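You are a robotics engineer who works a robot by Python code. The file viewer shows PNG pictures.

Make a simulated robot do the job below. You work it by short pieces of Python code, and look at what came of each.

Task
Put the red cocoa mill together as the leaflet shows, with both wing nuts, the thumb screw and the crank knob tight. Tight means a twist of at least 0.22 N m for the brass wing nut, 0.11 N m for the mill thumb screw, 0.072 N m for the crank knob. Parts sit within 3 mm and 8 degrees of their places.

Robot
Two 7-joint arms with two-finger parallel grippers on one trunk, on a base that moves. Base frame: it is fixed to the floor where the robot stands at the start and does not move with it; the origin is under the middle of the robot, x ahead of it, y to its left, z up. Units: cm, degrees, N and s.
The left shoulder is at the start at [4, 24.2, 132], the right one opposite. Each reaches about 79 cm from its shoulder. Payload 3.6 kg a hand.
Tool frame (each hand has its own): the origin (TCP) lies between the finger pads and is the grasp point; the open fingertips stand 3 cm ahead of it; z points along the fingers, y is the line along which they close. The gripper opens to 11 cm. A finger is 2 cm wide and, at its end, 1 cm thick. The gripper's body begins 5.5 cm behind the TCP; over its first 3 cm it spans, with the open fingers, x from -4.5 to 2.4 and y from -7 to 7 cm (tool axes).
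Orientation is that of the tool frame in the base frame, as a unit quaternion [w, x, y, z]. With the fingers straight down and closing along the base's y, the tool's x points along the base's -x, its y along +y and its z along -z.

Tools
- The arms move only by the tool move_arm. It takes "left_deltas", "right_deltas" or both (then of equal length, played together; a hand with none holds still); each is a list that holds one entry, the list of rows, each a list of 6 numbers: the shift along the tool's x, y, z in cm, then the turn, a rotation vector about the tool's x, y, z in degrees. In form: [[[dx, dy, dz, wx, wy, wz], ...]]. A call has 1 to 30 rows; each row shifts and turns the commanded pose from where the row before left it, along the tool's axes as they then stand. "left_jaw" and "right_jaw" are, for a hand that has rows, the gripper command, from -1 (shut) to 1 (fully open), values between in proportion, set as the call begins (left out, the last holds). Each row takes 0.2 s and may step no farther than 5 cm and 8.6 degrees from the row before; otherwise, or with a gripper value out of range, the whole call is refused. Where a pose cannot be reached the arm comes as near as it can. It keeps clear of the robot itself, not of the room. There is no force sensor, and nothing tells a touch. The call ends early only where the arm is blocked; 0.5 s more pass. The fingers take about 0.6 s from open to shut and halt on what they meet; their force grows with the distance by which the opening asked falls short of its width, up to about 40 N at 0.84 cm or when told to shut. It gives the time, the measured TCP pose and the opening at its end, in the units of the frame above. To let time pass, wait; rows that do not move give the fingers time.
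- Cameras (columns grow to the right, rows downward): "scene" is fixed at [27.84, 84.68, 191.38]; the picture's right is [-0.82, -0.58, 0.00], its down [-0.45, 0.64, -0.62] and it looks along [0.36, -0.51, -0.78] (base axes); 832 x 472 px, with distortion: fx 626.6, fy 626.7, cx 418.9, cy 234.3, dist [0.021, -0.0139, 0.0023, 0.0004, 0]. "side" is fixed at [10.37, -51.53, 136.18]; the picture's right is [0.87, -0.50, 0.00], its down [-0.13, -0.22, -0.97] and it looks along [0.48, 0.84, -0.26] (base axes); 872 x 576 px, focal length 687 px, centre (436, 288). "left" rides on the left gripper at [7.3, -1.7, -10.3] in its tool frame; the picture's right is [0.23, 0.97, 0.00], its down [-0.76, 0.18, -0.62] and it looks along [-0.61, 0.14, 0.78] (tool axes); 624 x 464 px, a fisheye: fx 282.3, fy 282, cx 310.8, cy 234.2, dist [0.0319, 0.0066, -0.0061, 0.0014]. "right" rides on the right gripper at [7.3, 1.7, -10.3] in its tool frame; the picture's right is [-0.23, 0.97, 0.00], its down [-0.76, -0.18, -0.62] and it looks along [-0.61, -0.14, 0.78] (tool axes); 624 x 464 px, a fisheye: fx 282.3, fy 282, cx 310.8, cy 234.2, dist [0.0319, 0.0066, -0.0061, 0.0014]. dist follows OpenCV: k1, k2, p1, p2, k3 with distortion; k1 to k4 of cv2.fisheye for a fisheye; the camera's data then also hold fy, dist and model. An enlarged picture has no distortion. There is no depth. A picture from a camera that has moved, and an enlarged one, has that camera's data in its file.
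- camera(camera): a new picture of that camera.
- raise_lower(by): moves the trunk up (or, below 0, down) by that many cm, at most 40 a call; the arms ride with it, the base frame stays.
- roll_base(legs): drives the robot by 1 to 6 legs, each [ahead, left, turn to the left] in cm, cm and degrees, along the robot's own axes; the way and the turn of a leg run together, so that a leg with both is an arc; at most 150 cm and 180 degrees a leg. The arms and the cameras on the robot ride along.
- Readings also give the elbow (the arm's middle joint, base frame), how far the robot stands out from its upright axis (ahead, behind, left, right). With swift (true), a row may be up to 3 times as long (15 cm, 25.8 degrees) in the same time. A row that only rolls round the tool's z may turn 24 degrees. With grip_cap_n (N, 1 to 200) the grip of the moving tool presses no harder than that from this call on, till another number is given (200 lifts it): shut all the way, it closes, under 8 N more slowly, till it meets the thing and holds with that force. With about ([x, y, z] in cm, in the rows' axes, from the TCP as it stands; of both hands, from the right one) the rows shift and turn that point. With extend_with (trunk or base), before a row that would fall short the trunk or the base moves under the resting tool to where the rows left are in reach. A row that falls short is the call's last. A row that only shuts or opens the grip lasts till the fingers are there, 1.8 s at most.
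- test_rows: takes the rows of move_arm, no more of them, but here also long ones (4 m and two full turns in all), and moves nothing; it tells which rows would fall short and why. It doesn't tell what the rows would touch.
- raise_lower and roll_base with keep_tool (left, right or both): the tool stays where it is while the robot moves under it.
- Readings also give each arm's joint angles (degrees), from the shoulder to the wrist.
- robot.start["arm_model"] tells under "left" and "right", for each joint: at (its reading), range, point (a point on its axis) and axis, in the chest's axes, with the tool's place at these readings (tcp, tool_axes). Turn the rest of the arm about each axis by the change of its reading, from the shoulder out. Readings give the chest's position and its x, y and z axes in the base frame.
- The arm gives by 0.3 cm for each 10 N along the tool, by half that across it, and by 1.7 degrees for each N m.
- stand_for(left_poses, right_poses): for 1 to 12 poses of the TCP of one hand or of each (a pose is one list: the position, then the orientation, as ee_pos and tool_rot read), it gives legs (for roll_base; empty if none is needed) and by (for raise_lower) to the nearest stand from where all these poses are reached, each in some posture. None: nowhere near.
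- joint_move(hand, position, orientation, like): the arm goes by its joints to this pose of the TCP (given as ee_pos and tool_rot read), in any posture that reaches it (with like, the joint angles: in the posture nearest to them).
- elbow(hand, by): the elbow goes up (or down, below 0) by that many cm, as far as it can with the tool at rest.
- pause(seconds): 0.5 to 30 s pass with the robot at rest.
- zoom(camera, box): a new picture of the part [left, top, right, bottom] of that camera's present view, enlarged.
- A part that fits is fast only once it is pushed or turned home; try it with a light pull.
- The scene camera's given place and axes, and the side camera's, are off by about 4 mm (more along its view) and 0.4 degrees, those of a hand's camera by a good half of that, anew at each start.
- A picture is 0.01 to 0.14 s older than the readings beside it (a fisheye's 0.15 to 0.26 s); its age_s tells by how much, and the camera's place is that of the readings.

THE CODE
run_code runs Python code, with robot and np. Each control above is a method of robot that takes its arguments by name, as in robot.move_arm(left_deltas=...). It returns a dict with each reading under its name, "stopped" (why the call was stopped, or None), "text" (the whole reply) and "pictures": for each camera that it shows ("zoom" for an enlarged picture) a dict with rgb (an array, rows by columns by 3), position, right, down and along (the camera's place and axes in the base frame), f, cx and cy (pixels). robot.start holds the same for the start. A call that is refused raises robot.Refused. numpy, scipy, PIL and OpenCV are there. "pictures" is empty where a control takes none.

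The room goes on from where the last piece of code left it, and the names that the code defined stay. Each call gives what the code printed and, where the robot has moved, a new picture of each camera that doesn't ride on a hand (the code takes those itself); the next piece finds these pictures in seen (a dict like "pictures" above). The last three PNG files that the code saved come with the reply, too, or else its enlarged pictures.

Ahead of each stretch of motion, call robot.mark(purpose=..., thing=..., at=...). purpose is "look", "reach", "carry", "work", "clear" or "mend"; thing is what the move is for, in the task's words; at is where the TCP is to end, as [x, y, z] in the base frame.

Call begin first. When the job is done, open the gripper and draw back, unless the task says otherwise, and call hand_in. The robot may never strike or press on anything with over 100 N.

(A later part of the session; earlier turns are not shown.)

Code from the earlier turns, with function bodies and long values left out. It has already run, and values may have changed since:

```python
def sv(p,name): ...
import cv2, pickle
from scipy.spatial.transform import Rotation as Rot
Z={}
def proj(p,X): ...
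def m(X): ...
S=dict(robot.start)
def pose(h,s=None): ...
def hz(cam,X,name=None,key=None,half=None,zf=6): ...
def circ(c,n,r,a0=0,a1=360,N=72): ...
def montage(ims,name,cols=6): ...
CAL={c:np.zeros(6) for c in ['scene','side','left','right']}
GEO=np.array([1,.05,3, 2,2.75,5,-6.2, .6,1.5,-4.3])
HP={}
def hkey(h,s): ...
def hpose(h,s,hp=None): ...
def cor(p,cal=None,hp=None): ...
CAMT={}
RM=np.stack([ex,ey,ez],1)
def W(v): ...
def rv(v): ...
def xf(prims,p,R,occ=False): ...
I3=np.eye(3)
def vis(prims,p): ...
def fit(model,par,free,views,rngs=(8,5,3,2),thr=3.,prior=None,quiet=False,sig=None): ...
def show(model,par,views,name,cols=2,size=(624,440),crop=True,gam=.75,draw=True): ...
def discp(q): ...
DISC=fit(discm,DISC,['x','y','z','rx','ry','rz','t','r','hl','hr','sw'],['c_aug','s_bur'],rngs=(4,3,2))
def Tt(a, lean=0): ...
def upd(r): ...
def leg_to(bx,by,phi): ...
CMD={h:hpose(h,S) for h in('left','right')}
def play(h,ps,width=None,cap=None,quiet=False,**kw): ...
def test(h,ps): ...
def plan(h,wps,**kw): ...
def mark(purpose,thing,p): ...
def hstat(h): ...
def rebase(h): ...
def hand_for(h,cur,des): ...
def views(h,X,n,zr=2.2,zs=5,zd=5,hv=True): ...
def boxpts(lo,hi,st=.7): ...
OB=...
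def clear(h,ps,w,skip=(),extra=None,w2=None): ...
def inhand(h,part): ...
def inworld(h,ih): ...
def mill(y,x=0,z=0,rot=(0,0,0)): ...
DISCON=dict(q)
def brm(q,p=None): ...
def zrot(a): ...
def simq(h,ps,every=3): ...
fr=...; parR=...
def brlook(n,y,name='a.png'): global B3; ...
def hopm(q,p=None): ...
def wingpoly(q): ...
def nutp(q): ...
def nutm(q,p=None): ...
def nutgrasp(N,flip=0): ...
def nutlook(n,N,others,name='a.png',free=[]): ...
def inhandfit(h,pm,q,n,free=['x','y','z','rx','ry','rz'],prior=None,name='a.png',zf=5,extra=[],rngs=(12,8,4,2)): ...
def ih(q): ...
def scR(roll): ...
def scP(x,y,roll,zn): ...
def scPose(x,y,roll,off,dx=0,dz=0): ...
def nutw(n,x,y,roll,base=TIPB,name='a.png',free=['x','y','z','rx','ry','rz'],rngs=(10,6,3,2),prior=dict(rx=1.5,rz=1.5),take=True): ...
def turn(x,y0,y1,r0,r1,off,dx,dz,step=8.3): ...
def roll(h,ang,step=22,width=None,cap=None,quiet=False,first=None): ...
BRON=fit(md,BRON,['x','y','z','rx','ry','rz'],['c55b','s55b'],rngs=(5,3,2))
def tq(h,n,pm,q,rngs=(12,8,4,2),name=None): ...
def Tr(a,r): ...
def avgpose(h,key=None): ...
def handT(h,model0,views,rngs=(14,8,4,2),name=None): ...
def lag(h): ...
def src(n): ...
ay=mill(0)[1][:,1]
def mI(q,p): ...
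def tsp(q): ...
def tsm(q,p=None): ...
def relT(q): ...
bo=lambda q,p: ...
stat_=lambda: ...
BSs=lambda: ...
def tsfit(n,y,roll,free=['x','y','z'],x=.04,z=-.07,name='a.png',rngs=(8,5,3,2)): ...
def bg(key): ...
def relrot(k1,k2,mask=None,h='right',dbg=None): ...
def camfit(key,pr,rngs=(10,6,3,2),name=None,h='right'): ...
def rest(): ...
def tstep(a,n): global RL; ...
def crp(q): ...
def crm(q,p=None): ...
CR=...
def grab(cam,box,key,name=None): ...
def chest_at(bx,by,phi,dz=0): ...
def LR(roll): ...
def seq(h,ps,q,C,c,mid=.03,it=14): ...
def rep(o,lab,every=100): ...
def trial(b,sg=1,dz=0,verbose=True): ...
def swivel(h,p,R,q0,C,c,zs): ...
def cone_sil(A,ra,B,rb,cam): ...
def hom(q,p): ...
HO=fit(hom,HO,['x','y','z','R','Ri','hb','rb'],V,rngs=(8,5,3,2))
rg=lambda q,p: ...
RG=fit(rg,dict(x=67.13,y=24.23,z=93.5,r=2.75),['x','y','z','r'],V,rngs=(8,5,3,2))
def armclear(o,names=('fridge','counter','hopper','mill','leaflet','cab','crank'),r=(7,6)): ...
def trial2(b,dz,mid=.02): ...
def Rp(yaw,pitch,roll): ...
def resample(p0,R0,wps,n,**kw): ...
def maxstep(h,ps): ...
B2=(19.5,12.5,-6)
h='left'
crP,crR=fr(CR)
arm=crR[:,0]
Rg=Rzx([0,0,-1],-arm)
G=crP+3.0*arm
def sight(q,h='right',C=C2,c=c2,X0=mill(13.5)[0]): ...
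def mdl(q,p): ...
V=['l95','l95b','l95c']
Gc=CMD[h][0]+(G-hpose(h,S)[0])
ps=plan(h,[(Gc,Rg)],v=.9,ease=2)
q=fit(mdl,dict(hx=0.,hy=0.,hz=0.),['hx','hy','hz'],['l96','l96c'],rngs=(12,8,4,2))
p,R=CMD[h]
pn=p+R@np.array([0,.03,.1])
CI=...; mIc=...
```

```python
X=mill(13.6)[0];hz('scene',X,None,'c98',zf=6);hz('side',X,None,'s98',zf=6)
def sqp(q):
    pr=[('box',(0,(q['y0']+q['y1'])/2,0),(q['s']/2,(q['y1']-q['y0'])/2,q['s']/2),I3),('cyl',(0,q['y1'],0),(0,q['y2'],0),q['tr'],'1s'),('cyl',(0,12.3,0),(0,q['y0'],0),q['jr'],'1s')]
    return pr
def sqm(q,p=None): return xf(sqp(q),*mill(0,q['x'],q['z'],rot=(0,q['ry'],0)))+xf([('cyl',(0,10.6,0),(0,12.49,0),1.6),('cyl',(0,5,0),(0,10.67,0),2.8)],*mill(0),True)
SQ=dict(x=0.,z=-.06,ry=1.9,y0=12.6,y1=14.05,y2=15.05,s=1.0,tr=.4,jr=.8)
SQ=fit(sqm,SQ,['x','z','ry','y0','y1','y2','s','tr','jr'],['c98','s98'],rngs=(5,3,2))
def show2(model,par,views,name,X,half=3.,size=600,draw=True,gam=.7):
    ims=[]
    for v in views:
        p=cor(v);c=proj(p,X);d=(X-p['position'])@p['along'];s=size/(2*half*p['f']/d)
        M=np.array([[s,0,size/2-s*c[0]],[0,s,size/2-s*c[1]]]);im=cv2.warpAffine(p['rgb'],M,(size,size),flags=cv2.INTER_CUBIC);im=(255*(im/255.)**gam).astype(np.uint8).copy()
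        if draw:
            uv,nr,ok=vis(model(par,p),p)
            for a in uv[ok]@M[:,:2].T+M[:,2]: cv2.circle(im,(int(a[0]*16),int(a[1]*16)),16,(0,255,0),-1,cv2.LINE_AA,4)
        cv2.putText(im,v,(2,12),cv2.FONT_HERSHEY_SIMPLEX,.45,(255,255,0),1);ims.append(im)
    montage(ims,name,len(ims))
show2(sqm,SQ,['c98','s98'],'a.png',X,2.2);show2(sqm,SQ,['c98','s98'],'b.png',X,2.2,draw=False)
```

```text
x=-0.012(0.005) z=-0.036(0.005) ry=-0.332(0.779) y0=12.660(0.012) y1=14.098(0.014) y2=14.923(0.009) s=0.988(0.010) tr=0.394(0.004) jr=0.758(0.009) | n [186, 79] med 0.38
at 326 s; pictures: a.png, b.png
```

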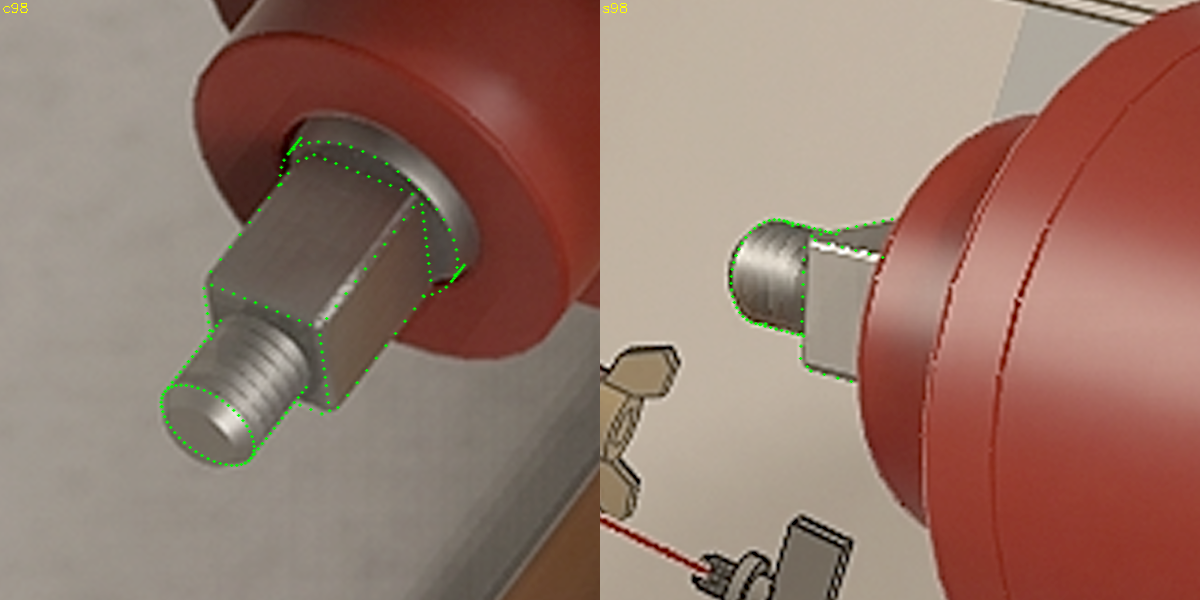

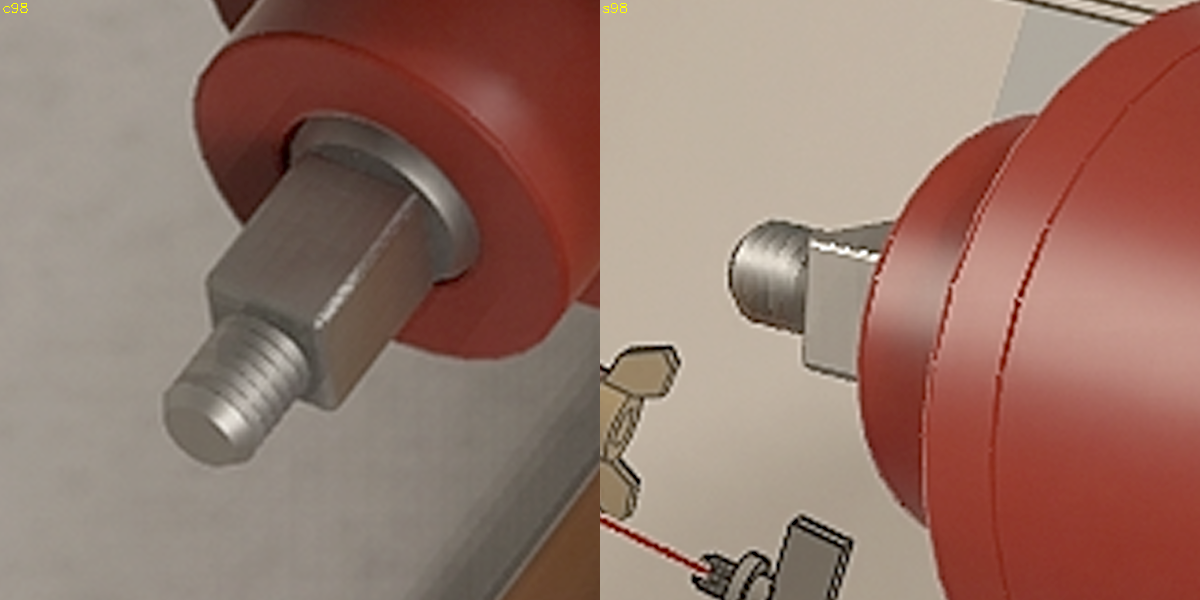

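```python
leg=leg_to(*B2);print(leg)
mark('carry','crank',W([57,26,109]))
r=upd(robot.raise_lower(by=11));print(r['text'][:300]);print(m(pose('left')[0]),m(pose('right')[0]),m(S['left_elbow']),m(S['right_elbow']),S['left_gripper_width'],S['chest position'],S['stands out'])
if not r.get('stopped') and pose('left')[0][2]>107:
    r=upd(robot.roll_base(legs=[leg]));print(r['text'][:300])
    print(m(pose('left')[0]),m(pose('right')[0]),m(S['left_elbow']),m(S['right_elbow']),S['left_gripper_width'],S['robot x, y, heading'],m(S['chest position']))
```

```text
[2.8267471784766416, 13.775783348607668, -17.950000000000003]
clock: 330.2
left_ee_pos: [48.52, 28.87, 108.83]
left_tool_rot: [-0.001, 0.659, 0.752, -0.001]
left_gripper_width: 1.73
left_joint angles: [113.1, 44.3, -99.4, 123.2, 133.7, -103.2, 8.3]
left_elbow: [30.71, 51.6, 129.24]
right_ee_pos: [71.54, -7.12, 115.93]
right_tool_rot: [-0.512, 0.793, -0.323, -0
[ 51.815  22.426 108.83 ] [ 70.041 -16.214 115.93 ] [ 37.059  47.247 129.24 ] [ 42.914 -51.896 121.75 ] 1.73 [21.45, 2.03, 123.2] [52.6, 32.4, 50.5, 61.1]
clock: 332.2
left_ee_pos: [55.96, 31.91, 108.86]
left_tool_rot: [-0.001, 0.768, 0.64, 0.0]
left_gripper_width: 1.73
left_joint angles: [113.2, 44.2, -99.4, 123.2, 133.8, -103.3, 8.3]
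left_elbow: [46.35, 59.18, 129.63]
right_ee_pos: [66.78, -9.32, 116.01]
right_tool_rot: [-0.518, 0.732, -0.443, 0.015
[ 59.582  24.489 108.86 ] [ 65.039 -17.787 116.01 ] [ 53.54   52.764 129.63 ] [ 28.514 -43.384 121.62 ] 1.73 [18.22, 14.7, 1.2] [ 23.636  11.743 123.21 ]
at 332 s; pictures: scene, side
```

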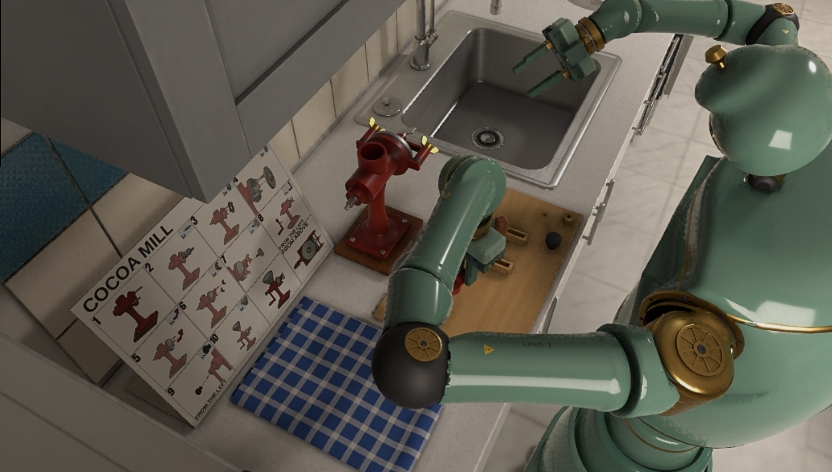

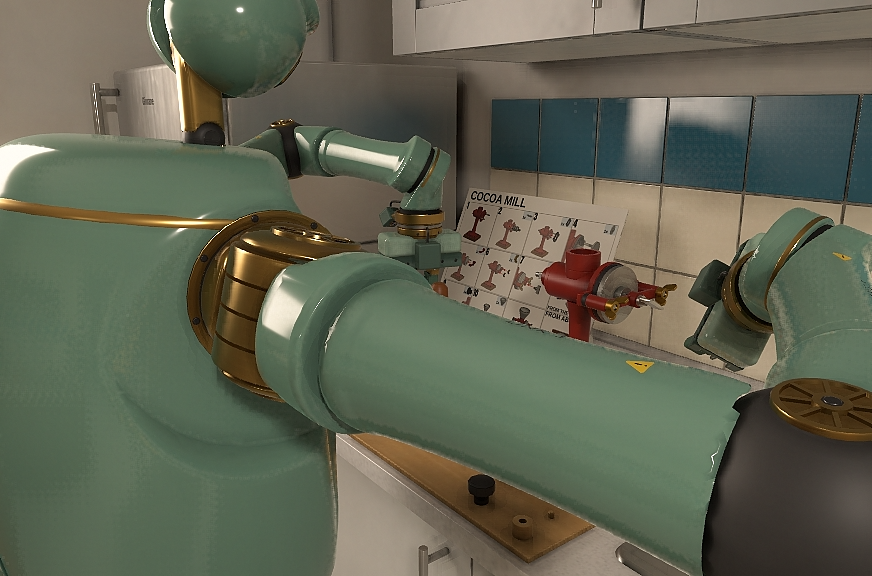

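```python
for hh in('left','right'): avgpose(hh);rebase(hh)
C0=np.array(S['chest axes']).T;c0=np.array(S['chest position']);bx0,by0,hd0=S['robot x, y, heading']
h='left';OB.pop('crank');OB['tail']=sqm(SQ)[:3]
def crDes(y,x=-.01,z=-.04,ry=.8):
    p,R=mill(y,x,z,rot=(0,ry,0));return p,R@np.stack([[0,0,-1.],[0,-1.,0],[-1.,0,0]],1)
print(np.linalg.det(crDes(0)[1]))
def handFor(des,I):
    pi,Ri=ih(I);R=des[1]@Ri.T;return des[0]-R@pi,R
gp,gR=handFor(crDes(15.9),CI);print(m(gp),np.degrees(Rot.from_matrix(LR(0).T@gR).as_rotvec()))
crpts=np.vstack([boxpts((-1.5,-1.5,-1.5),(1.5,0,1.5),.6),boxpts((1.5,-.7,-.9),(10,0,.9),.6),boxpts((9.6,-8,-1.35),(12.4,0,1.35),.6)])
crE=ih(CI)[0]+crpts@ih(CI)[1].T
p0,R0=CMD[h];print(np.degrees(Rot.from_matrix(Tt(0).T@R0).as_rotvec()))
wps=[(W([65,27,113.5]),Tr(-25,-35)),(W([73,30,114]),Tr(-55,-100)),(gp+3*ay+W([-2,0,3]),Tr(-82,-160)),(gp+1.2*ay,gR),(gp,gR)]
ps=plan(h,wps,v=2.6,w=7.3);print(len(ps),maxstep(h,ps))
test(h,ps);clear(h,ps,1.75,extra=crE)
o=seq(h,ps,np.array(S['left_joint angles']),C0,c0,.02);rep(o,'ins');armclear(o,('fridge','counter','hopper','mill','leaflet','cab'))
for a in o[::3]: print(a[0].round(0),round(a[1],2),m(a[2][3]).round(0))
```

```text
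0.9999999999999996
[ 82.391  27.746 106.958] [ 0.439  0.162 -1.414]
[ 0.064  0.051 17.73 ]
33 (np.float64(1.24), np.float64(7.12))
17 rows: every row is in reach
clearance {'mill': (3.4, 32), 'auger': (0.8, 32), 'tail': (0.98, 32)} of 33
ins maxerr 0.65 end [  58.   28.  -24.   46.  159. -105.  128.] el [ 53.  46. 108.] elymax 60 min [  58.   28.  -99.   45.  134. -105.    9.] max [113.  62. -24. 123. 164. -75. 128.]
    arm clear {'fridge': 6.6, 'leaflet': 5.7}
[ 113.   45.  -99.  123.  134. -103.    9.] 0.0 [ 53.  53. 130.]
[113.  50. -98. 119. 137. -98.  15.] 0.0 [ 52.  55. 129.]
[113.  56. -96. 115. 139. -91.  23.] 0.0 [ 50.  57. 128.]
[111.  59. -95. 111. 141. -86.  31.] 0.0 [ 49.  59. 128.]
[108.  60. -94. 103. 149. -83.  38.] 0.0 [ 48.  59. 126.]
[103.  61. -92.  96. 155. -80.  46.] 0.0 [ 48.  59. 125.]
[ 98.  62. -89.  92. 160. -75.  55.] 0.0 [ 48.  60. 124.]
[ 82.  57. -71.  80. 164. -84.  71.] 0.65 [ 50.  58. 119.]
[ 67.  48. -50.  69. 164. -94.  91.] 0.15 [ 51.  55. 114.]
[ 61.  41. -38.  60. 164. -98. 108.] 0.0 [ 52.  52. 111.]
[  59.   31.  -29.   47.  163. -105.  124.] 0.0 [ 53.  48. 109.]
at 332 s; pictures: scene, side
```

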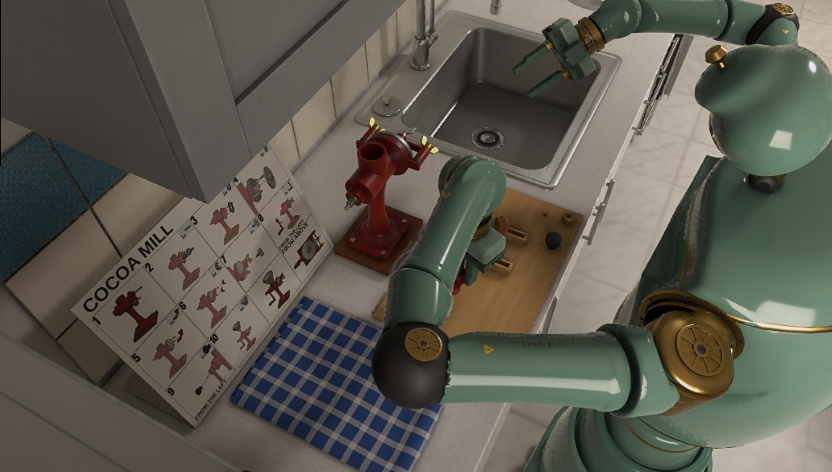

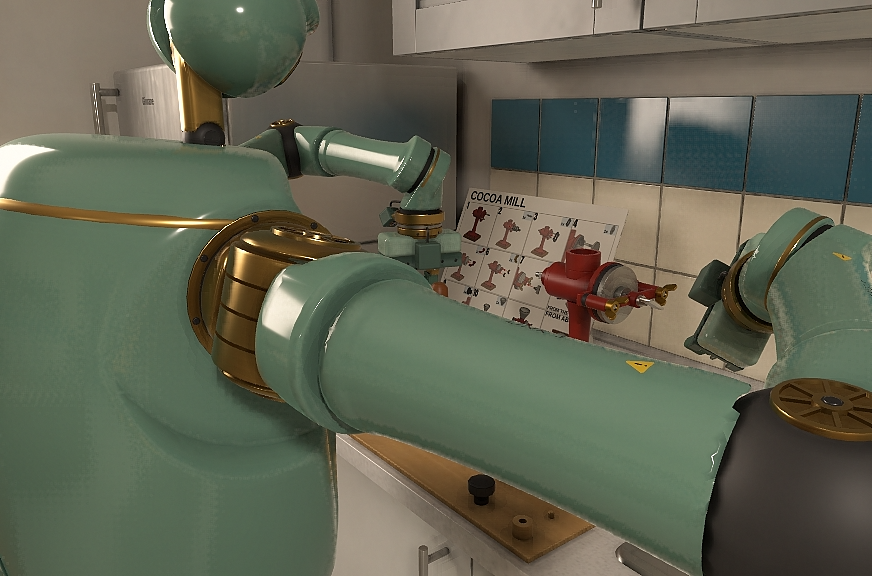

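```python
hz(h,inworld(h,(np.array([1.5,0,2.]),I3))[0],None,'l99',zf=3.2)
CI2=fit(mIc,CI,['x','y','z','rx','ry','rz'],['l99'],rngs=(6,4,2))
ps=resample(p0,R0,wps,29,v=2.6,w=7.3);print(maxstep(h,ps))
if maxstep(h,ps)[1]<8.55 and abs(CI2['x']-CI['x'])<.2:
    mark('carry','crank',handFor(crDes(12.6),CI)[0])
    play(h,ps+[ps[-1]])
    X=mill(15)[0];ks=views(h,X,100,zr=4,zs=6,zd=6,hv=False)
    sv(Z['l100'],'a.png');sv(Z['c100'],'b.png');sv(Z['s100'],'c.png')
```

```text
x=2.934(0.007) y=0.017(0.006) z=3.074(0.019) rx=-0.606(0.240) ry=0.158(0.240) rz=0.498(0.111) | n [145] med 0.31
(np.float64(1.43), np.float64(8.17))
left t 339.1 tcp [ 82.45  27.82 106.98] read-cmd [0.06 0.07 0.02] rot(tool) [ 0.37  0.02 -0.14] w 1.73 q [58.2, 28.9, -26.9, 47.1, 160.4, -102.7, 126.4] el [ 53.  47. 108.] cz 123.28
at 339 s; pictures: scene, side, a.png, b.png, c.png
```

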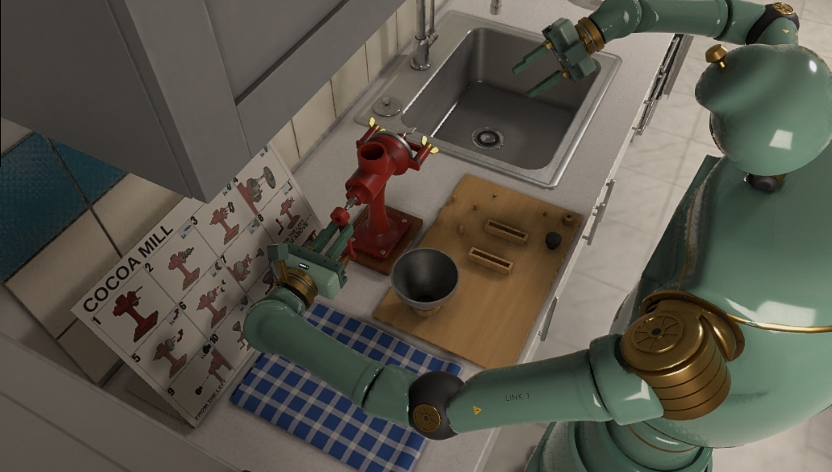

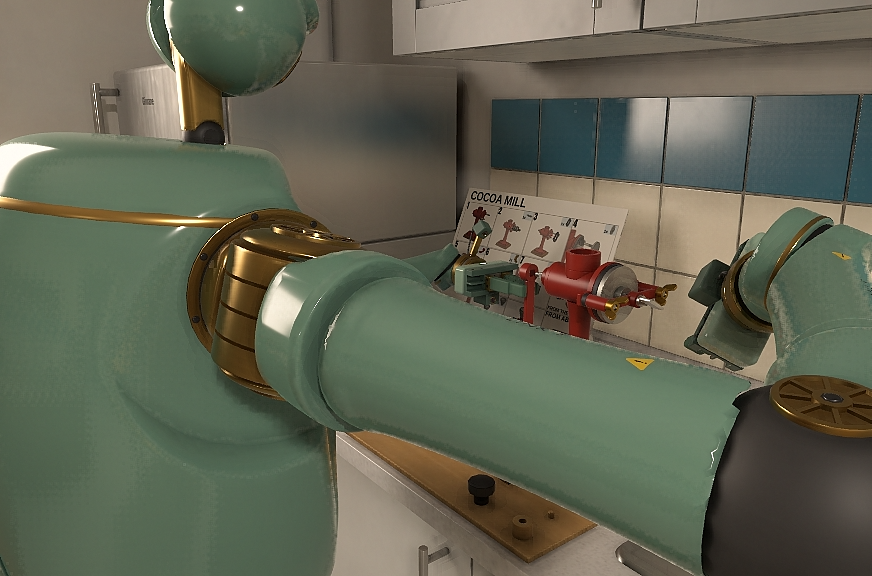

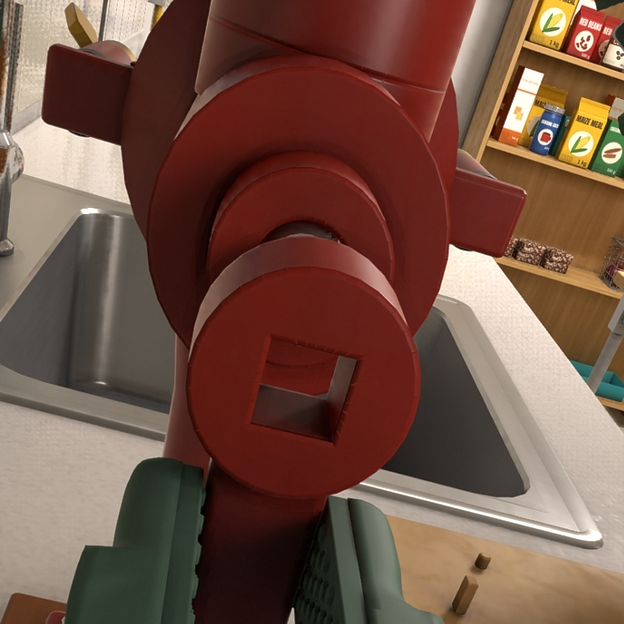

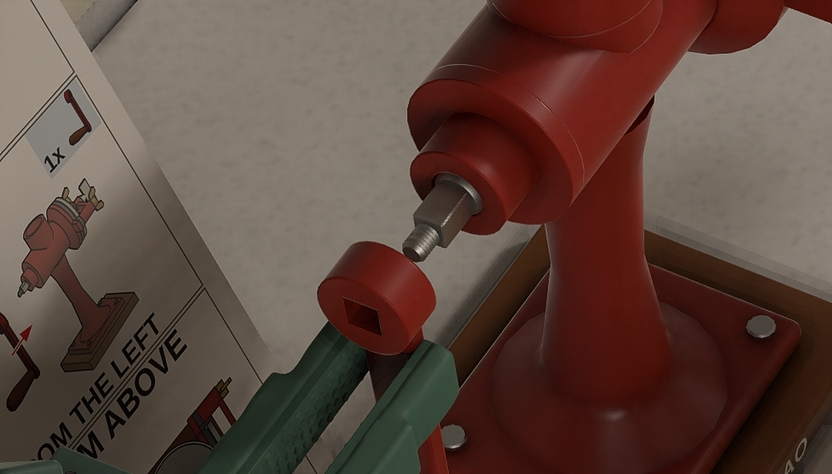

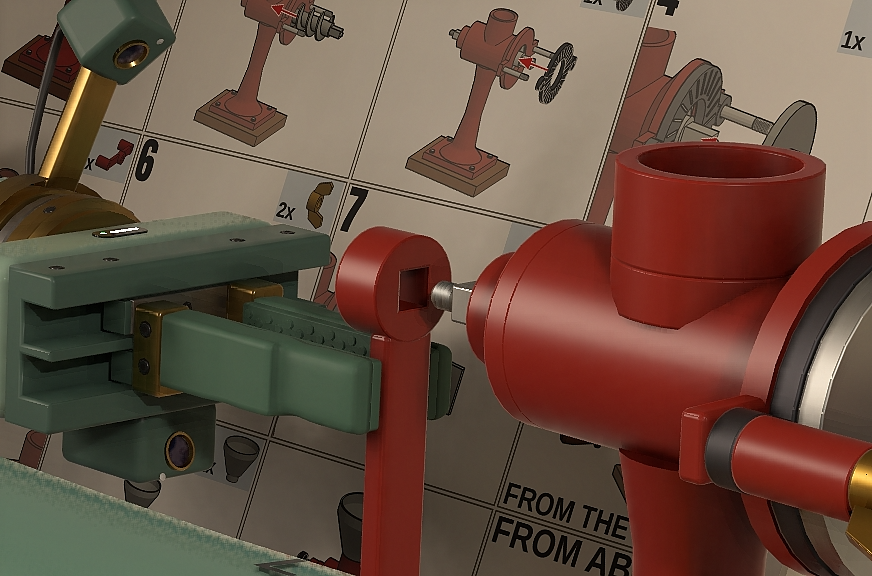

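```python
def crp2(q):
    s=q['sq']/2;pr=crp(q)
    return pr+[('seg',(s,0,s),(s,0,-s)),('seg',(s,0,-s),(-s,0,-s)),('seg',(-s,0,-s),(-s,0,s)),('seg',(-s,0,s),(s,0,s))]
MOCC=lambda: xf([('cyl',(0,10.6,0),(0,12.49,0),1.6),('cyl',(0,0,0),(0,10.67,0),2.8)],*mill(0),True)
def crm2(q,p=None): return xf(crp2(q),*fr(q))+MOCC()+xf(OB['tail'],np.zeros(3),I3,True)
def crrel(q):
    p,R=fr(q);Mo_,MR=mill(0);a=MR.T@(p-Mo_);b=MR.T@(p-1.5*R[:,1]-Mo_);e=np.degrees(Rot.from_matrix(MR.T@R@crDes(0,ry=0)[1].T@MR).as_rotvec())
    print('inner face',a.round(3),'outer',b.round(3),'rot(mill x,y,z)',e.round(2));return a,e
def crfit(n,y,free=['x','y','z','rx','ry','rz'],rngs=(10,6,3,2),take=True,name='a.png',extra={}):
    X=mill(y)[0]
    if take: hz('scene',X,None,f'c{n}',zf=6);hz('side',X,None,f's{n}',zf=6)
    d=crDes(y);q=parR(dict(CR,**extra),*d,RM.T@d[1])
    q=fit(crm2,q,free,[f'c{n}',f's{n}'],rngs=rngs,prior=dict(rx=1,ry=1,rz=1,hh=.03,sq=.03))
    if name: show2(crm2,q,[f'c{n}',f's{n}'],name,X+[0,0,-1],3.5)
    crrel(q);return q
q=crfit(100,15.9,take=False,free=['x','y','z','rx','ry','rz','hh','sq'])
hz(h,inworld(h,(np.array([2.9,0,2.]),I3))[0],None,'l100b',zf=6)
CI2=fit(mIc,CI,['x','y','z','rx','ry','rz'],['l100','l100b'],rngs=(6,4,2))
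```

```text
x=82.543(0.007) y=24.854(0.007) z=109.813(0.005) rx=0.344(0.147) ry=0.802(0.155) rz=0.283(0.303) hh=1.520(0.010) sq=1.117(0.012) | n [147, 156] med 0.43
inner face [ 0.05  16.079 -0.117] outer [ 0.043 17.579 -0.108] rot(mill x,y,z) [0.34 1.6  0.29]
x=2.936(0.004) y=0.004(0.003) z=3.049(0.008) rx=-0.166(0.118) ry=0.271(0.137) rz=0.155(0.150) | n [140, 140] med 0.35
at 339 s; pictures: a.png
```

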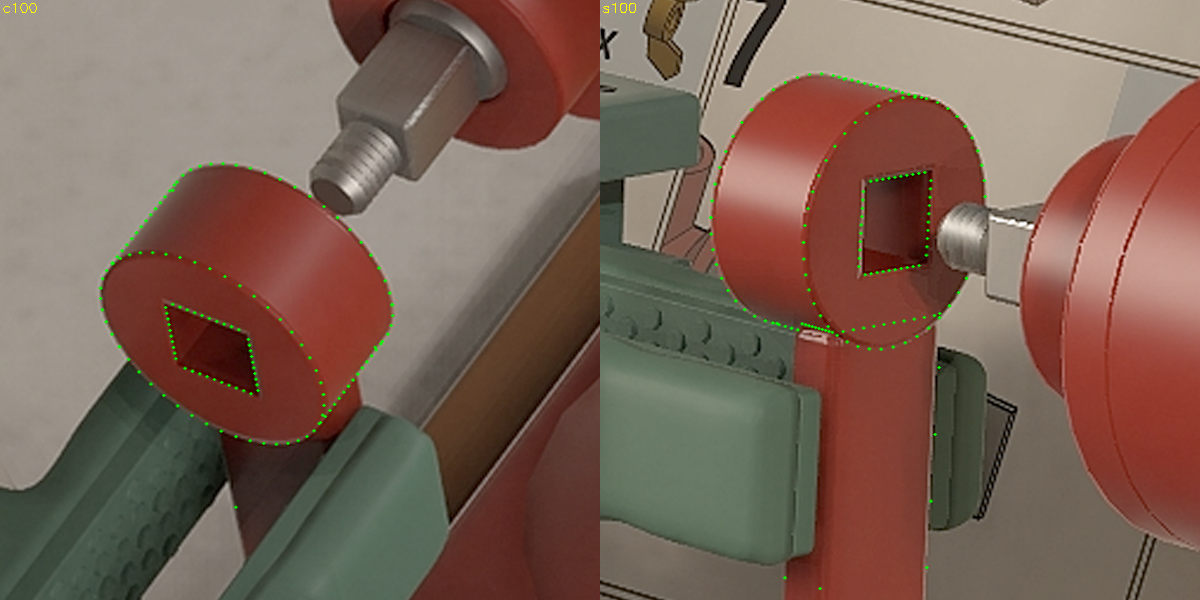

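```python
CR['hh']=1.51;CR['sq']=1.11
cur=fr(q)
def crgo(cur,ys,ry=1.0):
    return [hand_for(h,cur,crDes(y,ry=ry)) for y in ys]
ps=crgo(cur,[15.85,15.5,15.1,14.75,14.5,14.38,14.38])
play(h,ps)
q=crfit(101,14.38)
```

```text
left t 340.7 tcp [ 82.39  26.16 107.05] read-cmd [0.01 0.13 0.03] rot(tool) [ 0.2  -0.18 -0.18] w 1.73 q [56.1, 22.6, -13.9, 48.5, 149.7, -107.4, 131.8] el [ 53.  45. 106.] cz 123.25
x=82.462(0.006) y=23.166(0.006) z=109.910(0.006) rx=0.047(0.146) ry=0.146(0.134) rz=-0.104(0.310) | n [152, 126] med 0.47
inner face [-0.036 14.391 -0.021] outer [-0.033 15.891 -0.02 ] rot(mill x,y,z) [ 0.05  0.95 -0.1 ]
at 341 s; pictures: scene, side, a.png
```

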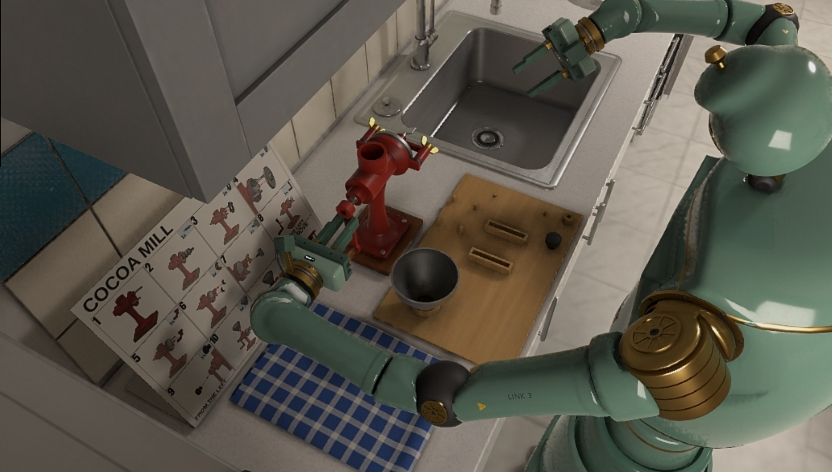

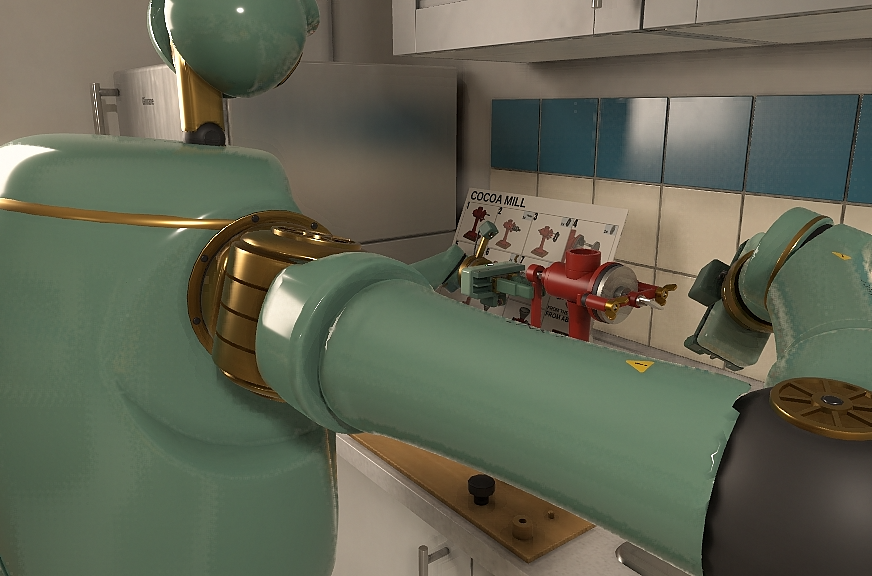

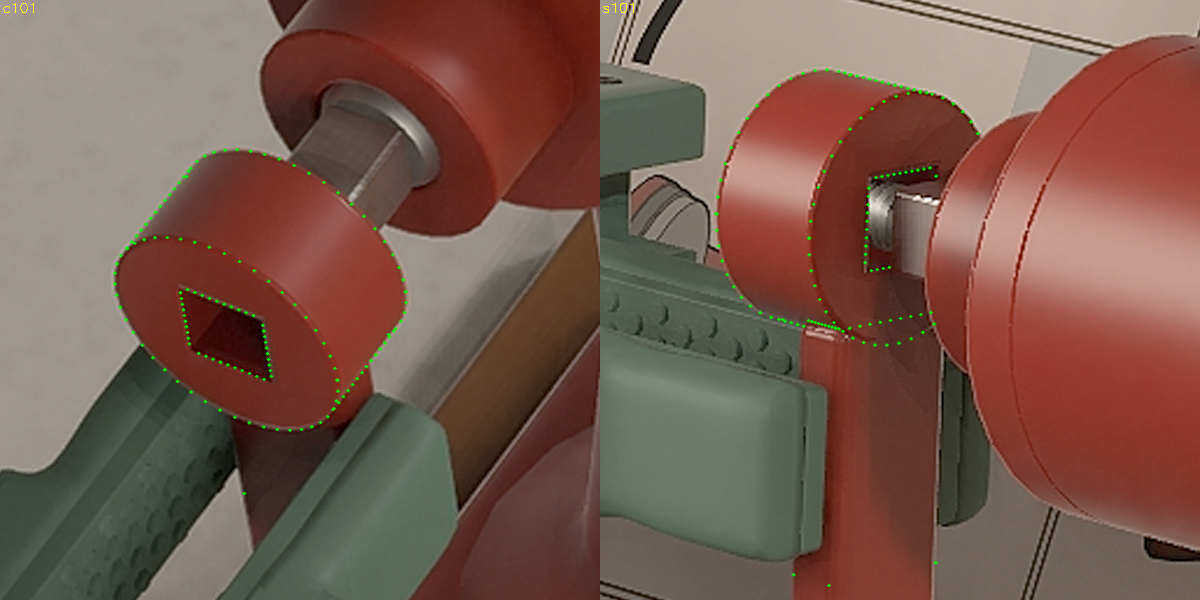

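```python
cur=fr(q)
play(h,crgo(cur,[14.28,14.12,13.95,13.78,13.65,13.6,13.6]))
q=crfit(102,13.6)
```

```text
left t 342.2 tcp [ 82.35  25.33 107.02] read-cmd [-0.05  0.1   0.02] rot(tool) [ 0.09 -0.21  0.1 ] w 1.73 q [55.8, 22.0, -14.1, 49.3, 148.9, -106.2, 131.6] el [ 53.  44. 106.] cz 123.25
x=82.452(0.006) y=22.416(0.007) z=109.895(0.006) rx=0.018(0.140) ry=0.045(0.134) rz=0.134(0.336) | n [151, 108] med 0.48
inner face [-0.048 13.641 -0.036] outer [-0.051 15.141 -0.036] rot(mill x,y,z) [0.02 0.85 0.13]
at 342 s; pictures: scene, side, a.png
```

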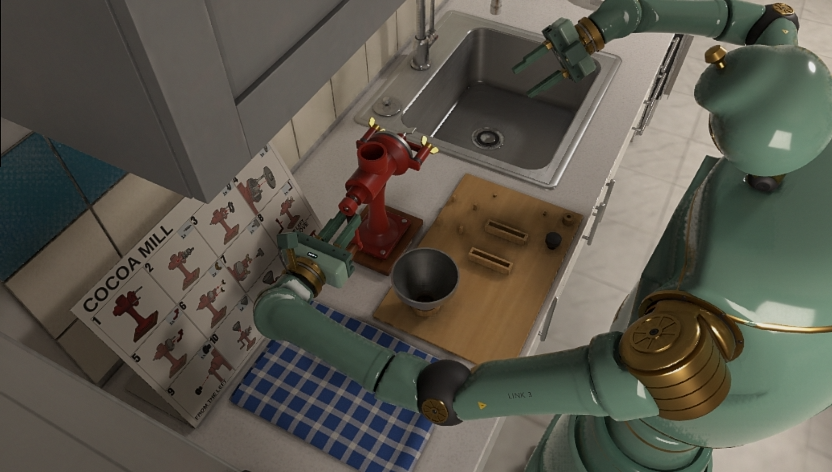

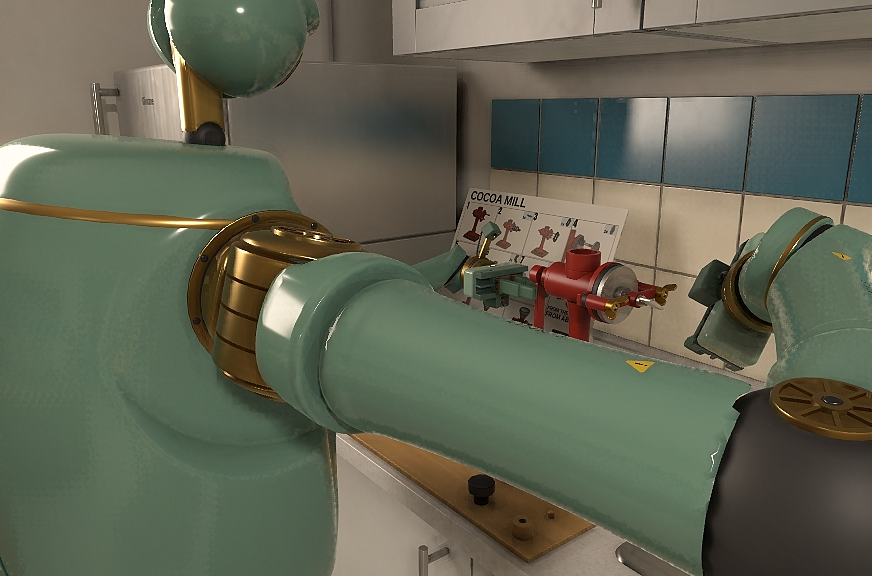

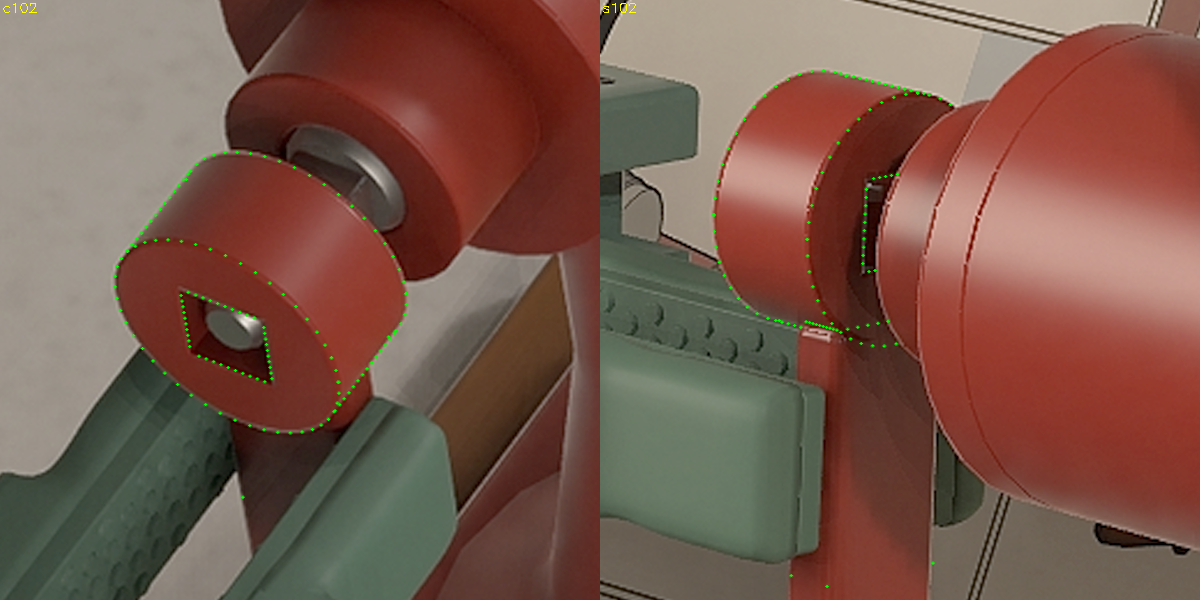

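```python
cur=fr(q);mark('work','crank',hand_for(h,cur,crDes(12.6))[0])
play(h,[hand_for(h,cur,crDes(y,x=-.02,ry=.9)) for y in[13.5,13.28,13.05,12.85,12.68,12.56,12.48,12.48]])
q=crfit(103,12.6)
hz(h,inworld(h,(np.array([2.9,0,2.]),I3))[0],'b.png','l103b',zf=6)
CI2=fit(mIc,CI2,['x','y','z','rx','ry','rz'],['l103b'],rngs=(6,4,2))
def tailm(q,p=None): return xf([('cyl',(0,14.3,0),(0,q['y2'],0),.394,'1s')],*mill(0,q['x'],q['z']))
fit(tailm,dict(SQ),['x','z','y2'],['c103','s103'],rngs=(5,3,2),prior=dict(x=.02,z=.02));
```

```text
left t 343.9 tcp [ 82.36  24.34 107.06] read-cmd [-0.07  0.27  0.07] rot(tool) [ 0.23 -0.12  0.04] w 1.73 q [55.7, 21.0, -14.4, 50.0, 147.6, -104.6, 131.1] el [ 53.  44. 106.] cz 123.25
x=82.495(0.007) y=21.307(0.007) z=109.888(0.007) rx=0.162(0.125) ry=0.121(0.123) rz=0.119(0.311) | n [134, 74] med 0.36
inner face [-0.008 12.532 -0.043] outer [-0.011 14.032 -0.038] rot(mill x,y,z) [0.16 0.92 0.12]
x=2.934(0.005) y=0.002(0.003) z=3.060(0.012) rx=-0.214(0.147) ry=0.227(0.167) rz=0.135(0.191) | n [128] med 0.43
x=-0.081(0.007) z=0.081(0.012) y2=14.908(0.009) | n [74, 54] med 0.51
at 344 s; pictures: scene, side, a.png, b.png
```

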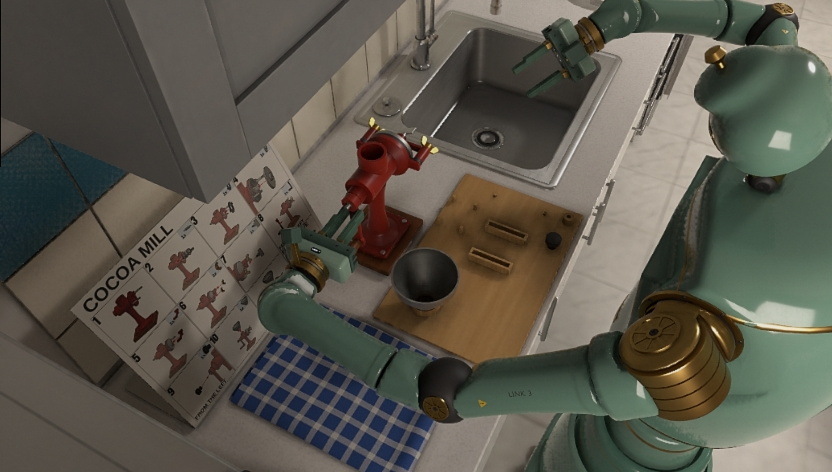

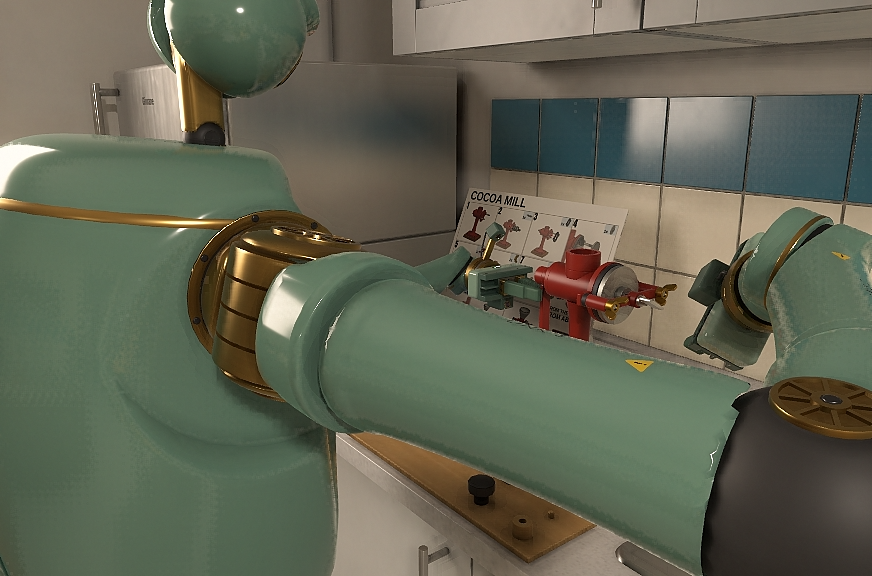

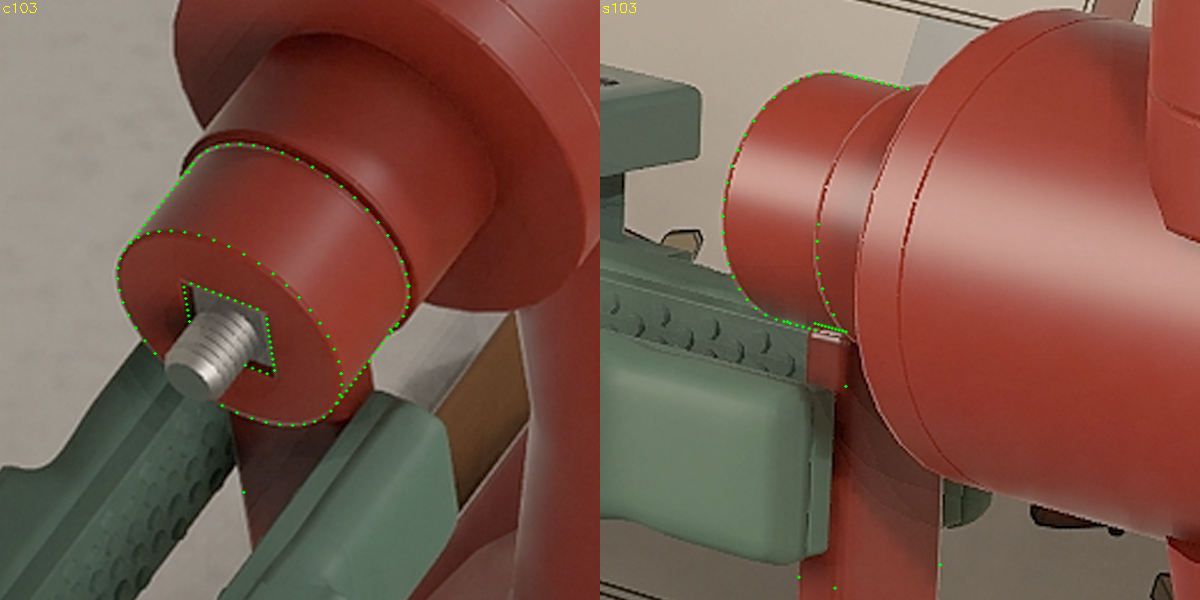

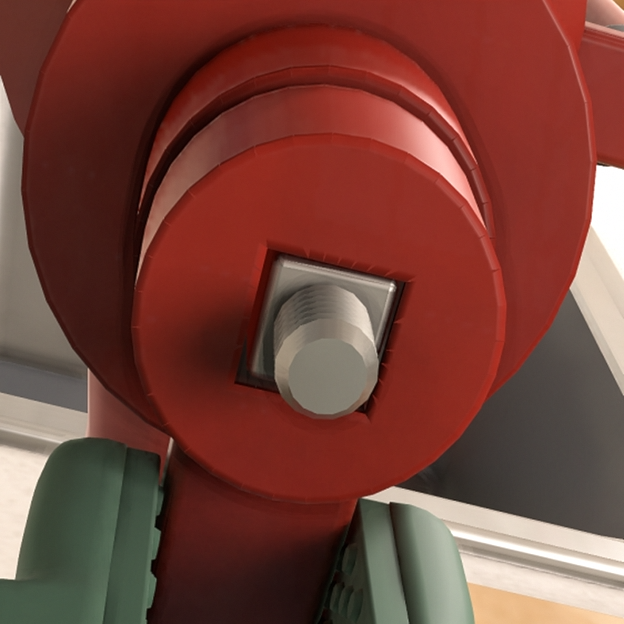

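```python
def tailm(q,p=None): return xf([('cyl',(0,q['y2']-.7,0),(0,q['y2']-.12,0),.394,'s'),('circ',(0,q['y2'],0),(0,1,0),q['fr'])],*mill(0,q['x'],q['z']))
for k in('c98','c100','c103'):
    t=fit(tailm,dict(x=-.01,z=-.04,y2=15.0,fr=.28),['x','y2','fr'],[k],rngs=(4,3,2),prior=dict(fr=.01))
show2(tailm,t,['c103'],'a.png',mill(14.5)[0],1.5)
hz('scene',mill(-2)[0],None,'c103d',zf=6);hz('side',mill(-2)[0],None,'s103d',zf=6)
print({k:DISCON[k] for k in 'xyz'})
dm=lambda q,p: xf(discp(DISC)[:2],*fr(q))+xf(brm(BRON)+OB['nN']+OB['nF'],np.zeros(3),I3,True)+xf([('cyl',(0,-.8,0),(0,.6,0),4.3)],*mill(0),True)
q_=fit(dm,DISCON,['x','y','z'],['c103d','s103d'],rngs=(5,3,2));show(dm,q_,['c103d','s103d'],'b.png')
```

```text
x=-0.013(0.006) y2=15.044(0.008) fr=0.296(0.008) | n [70] med 0.22
x=-0.012(0.006) y2=15.039(0.007) fr=0.292(0.007) | n [76] med 0.25
x=-0.018(0.006) y2=14.954(0.008) fr=0.295(0.008) | n [73] med 0.19
{'x': 82.52270724683143, 'y': 7.285429459452468, 'z': 109.87366928841705}
x=82.618(0.010) y=7.198(0.008) z=109.837(0.005) | n [33, 127] med 0.48
at 344 s; pictures: a.png, b.png
```

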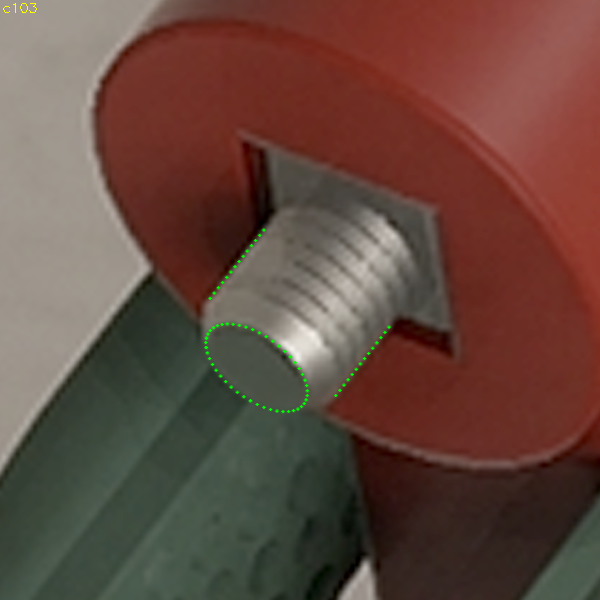

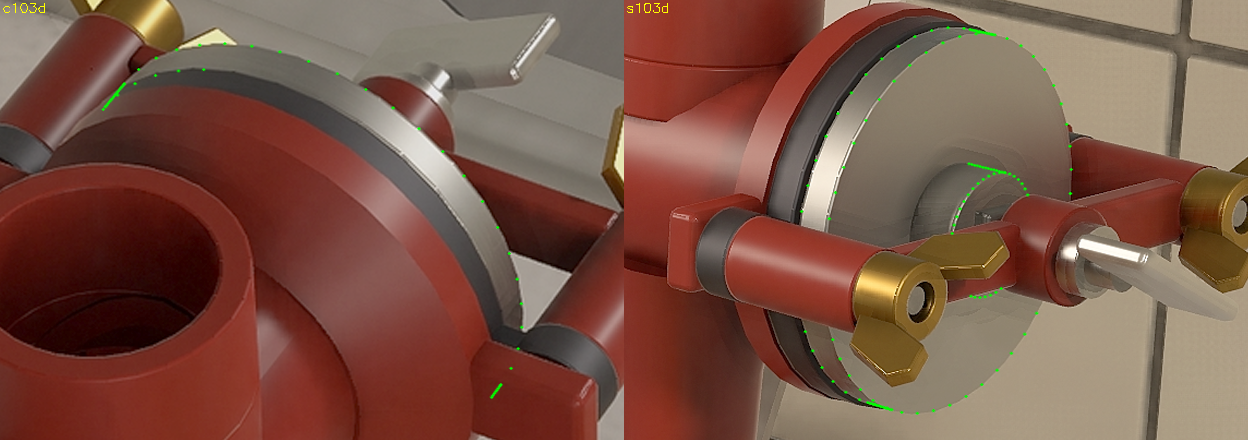

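```python
CRON=q
X=W([50.8,.8,93.3]);hz('scene',X,None,'c104',zf=6);hz('side',X,None,'s104',zf=6)
show2(None,None,['c104','s104'],'a.png',X,2.8,draw=False,gam=.45)
show2(None,None,['r77k','l92'],'b.png',X,2.8,draw=False,gam=.45)
```

```text
at 344 s; pictures: a.png, b.png
```

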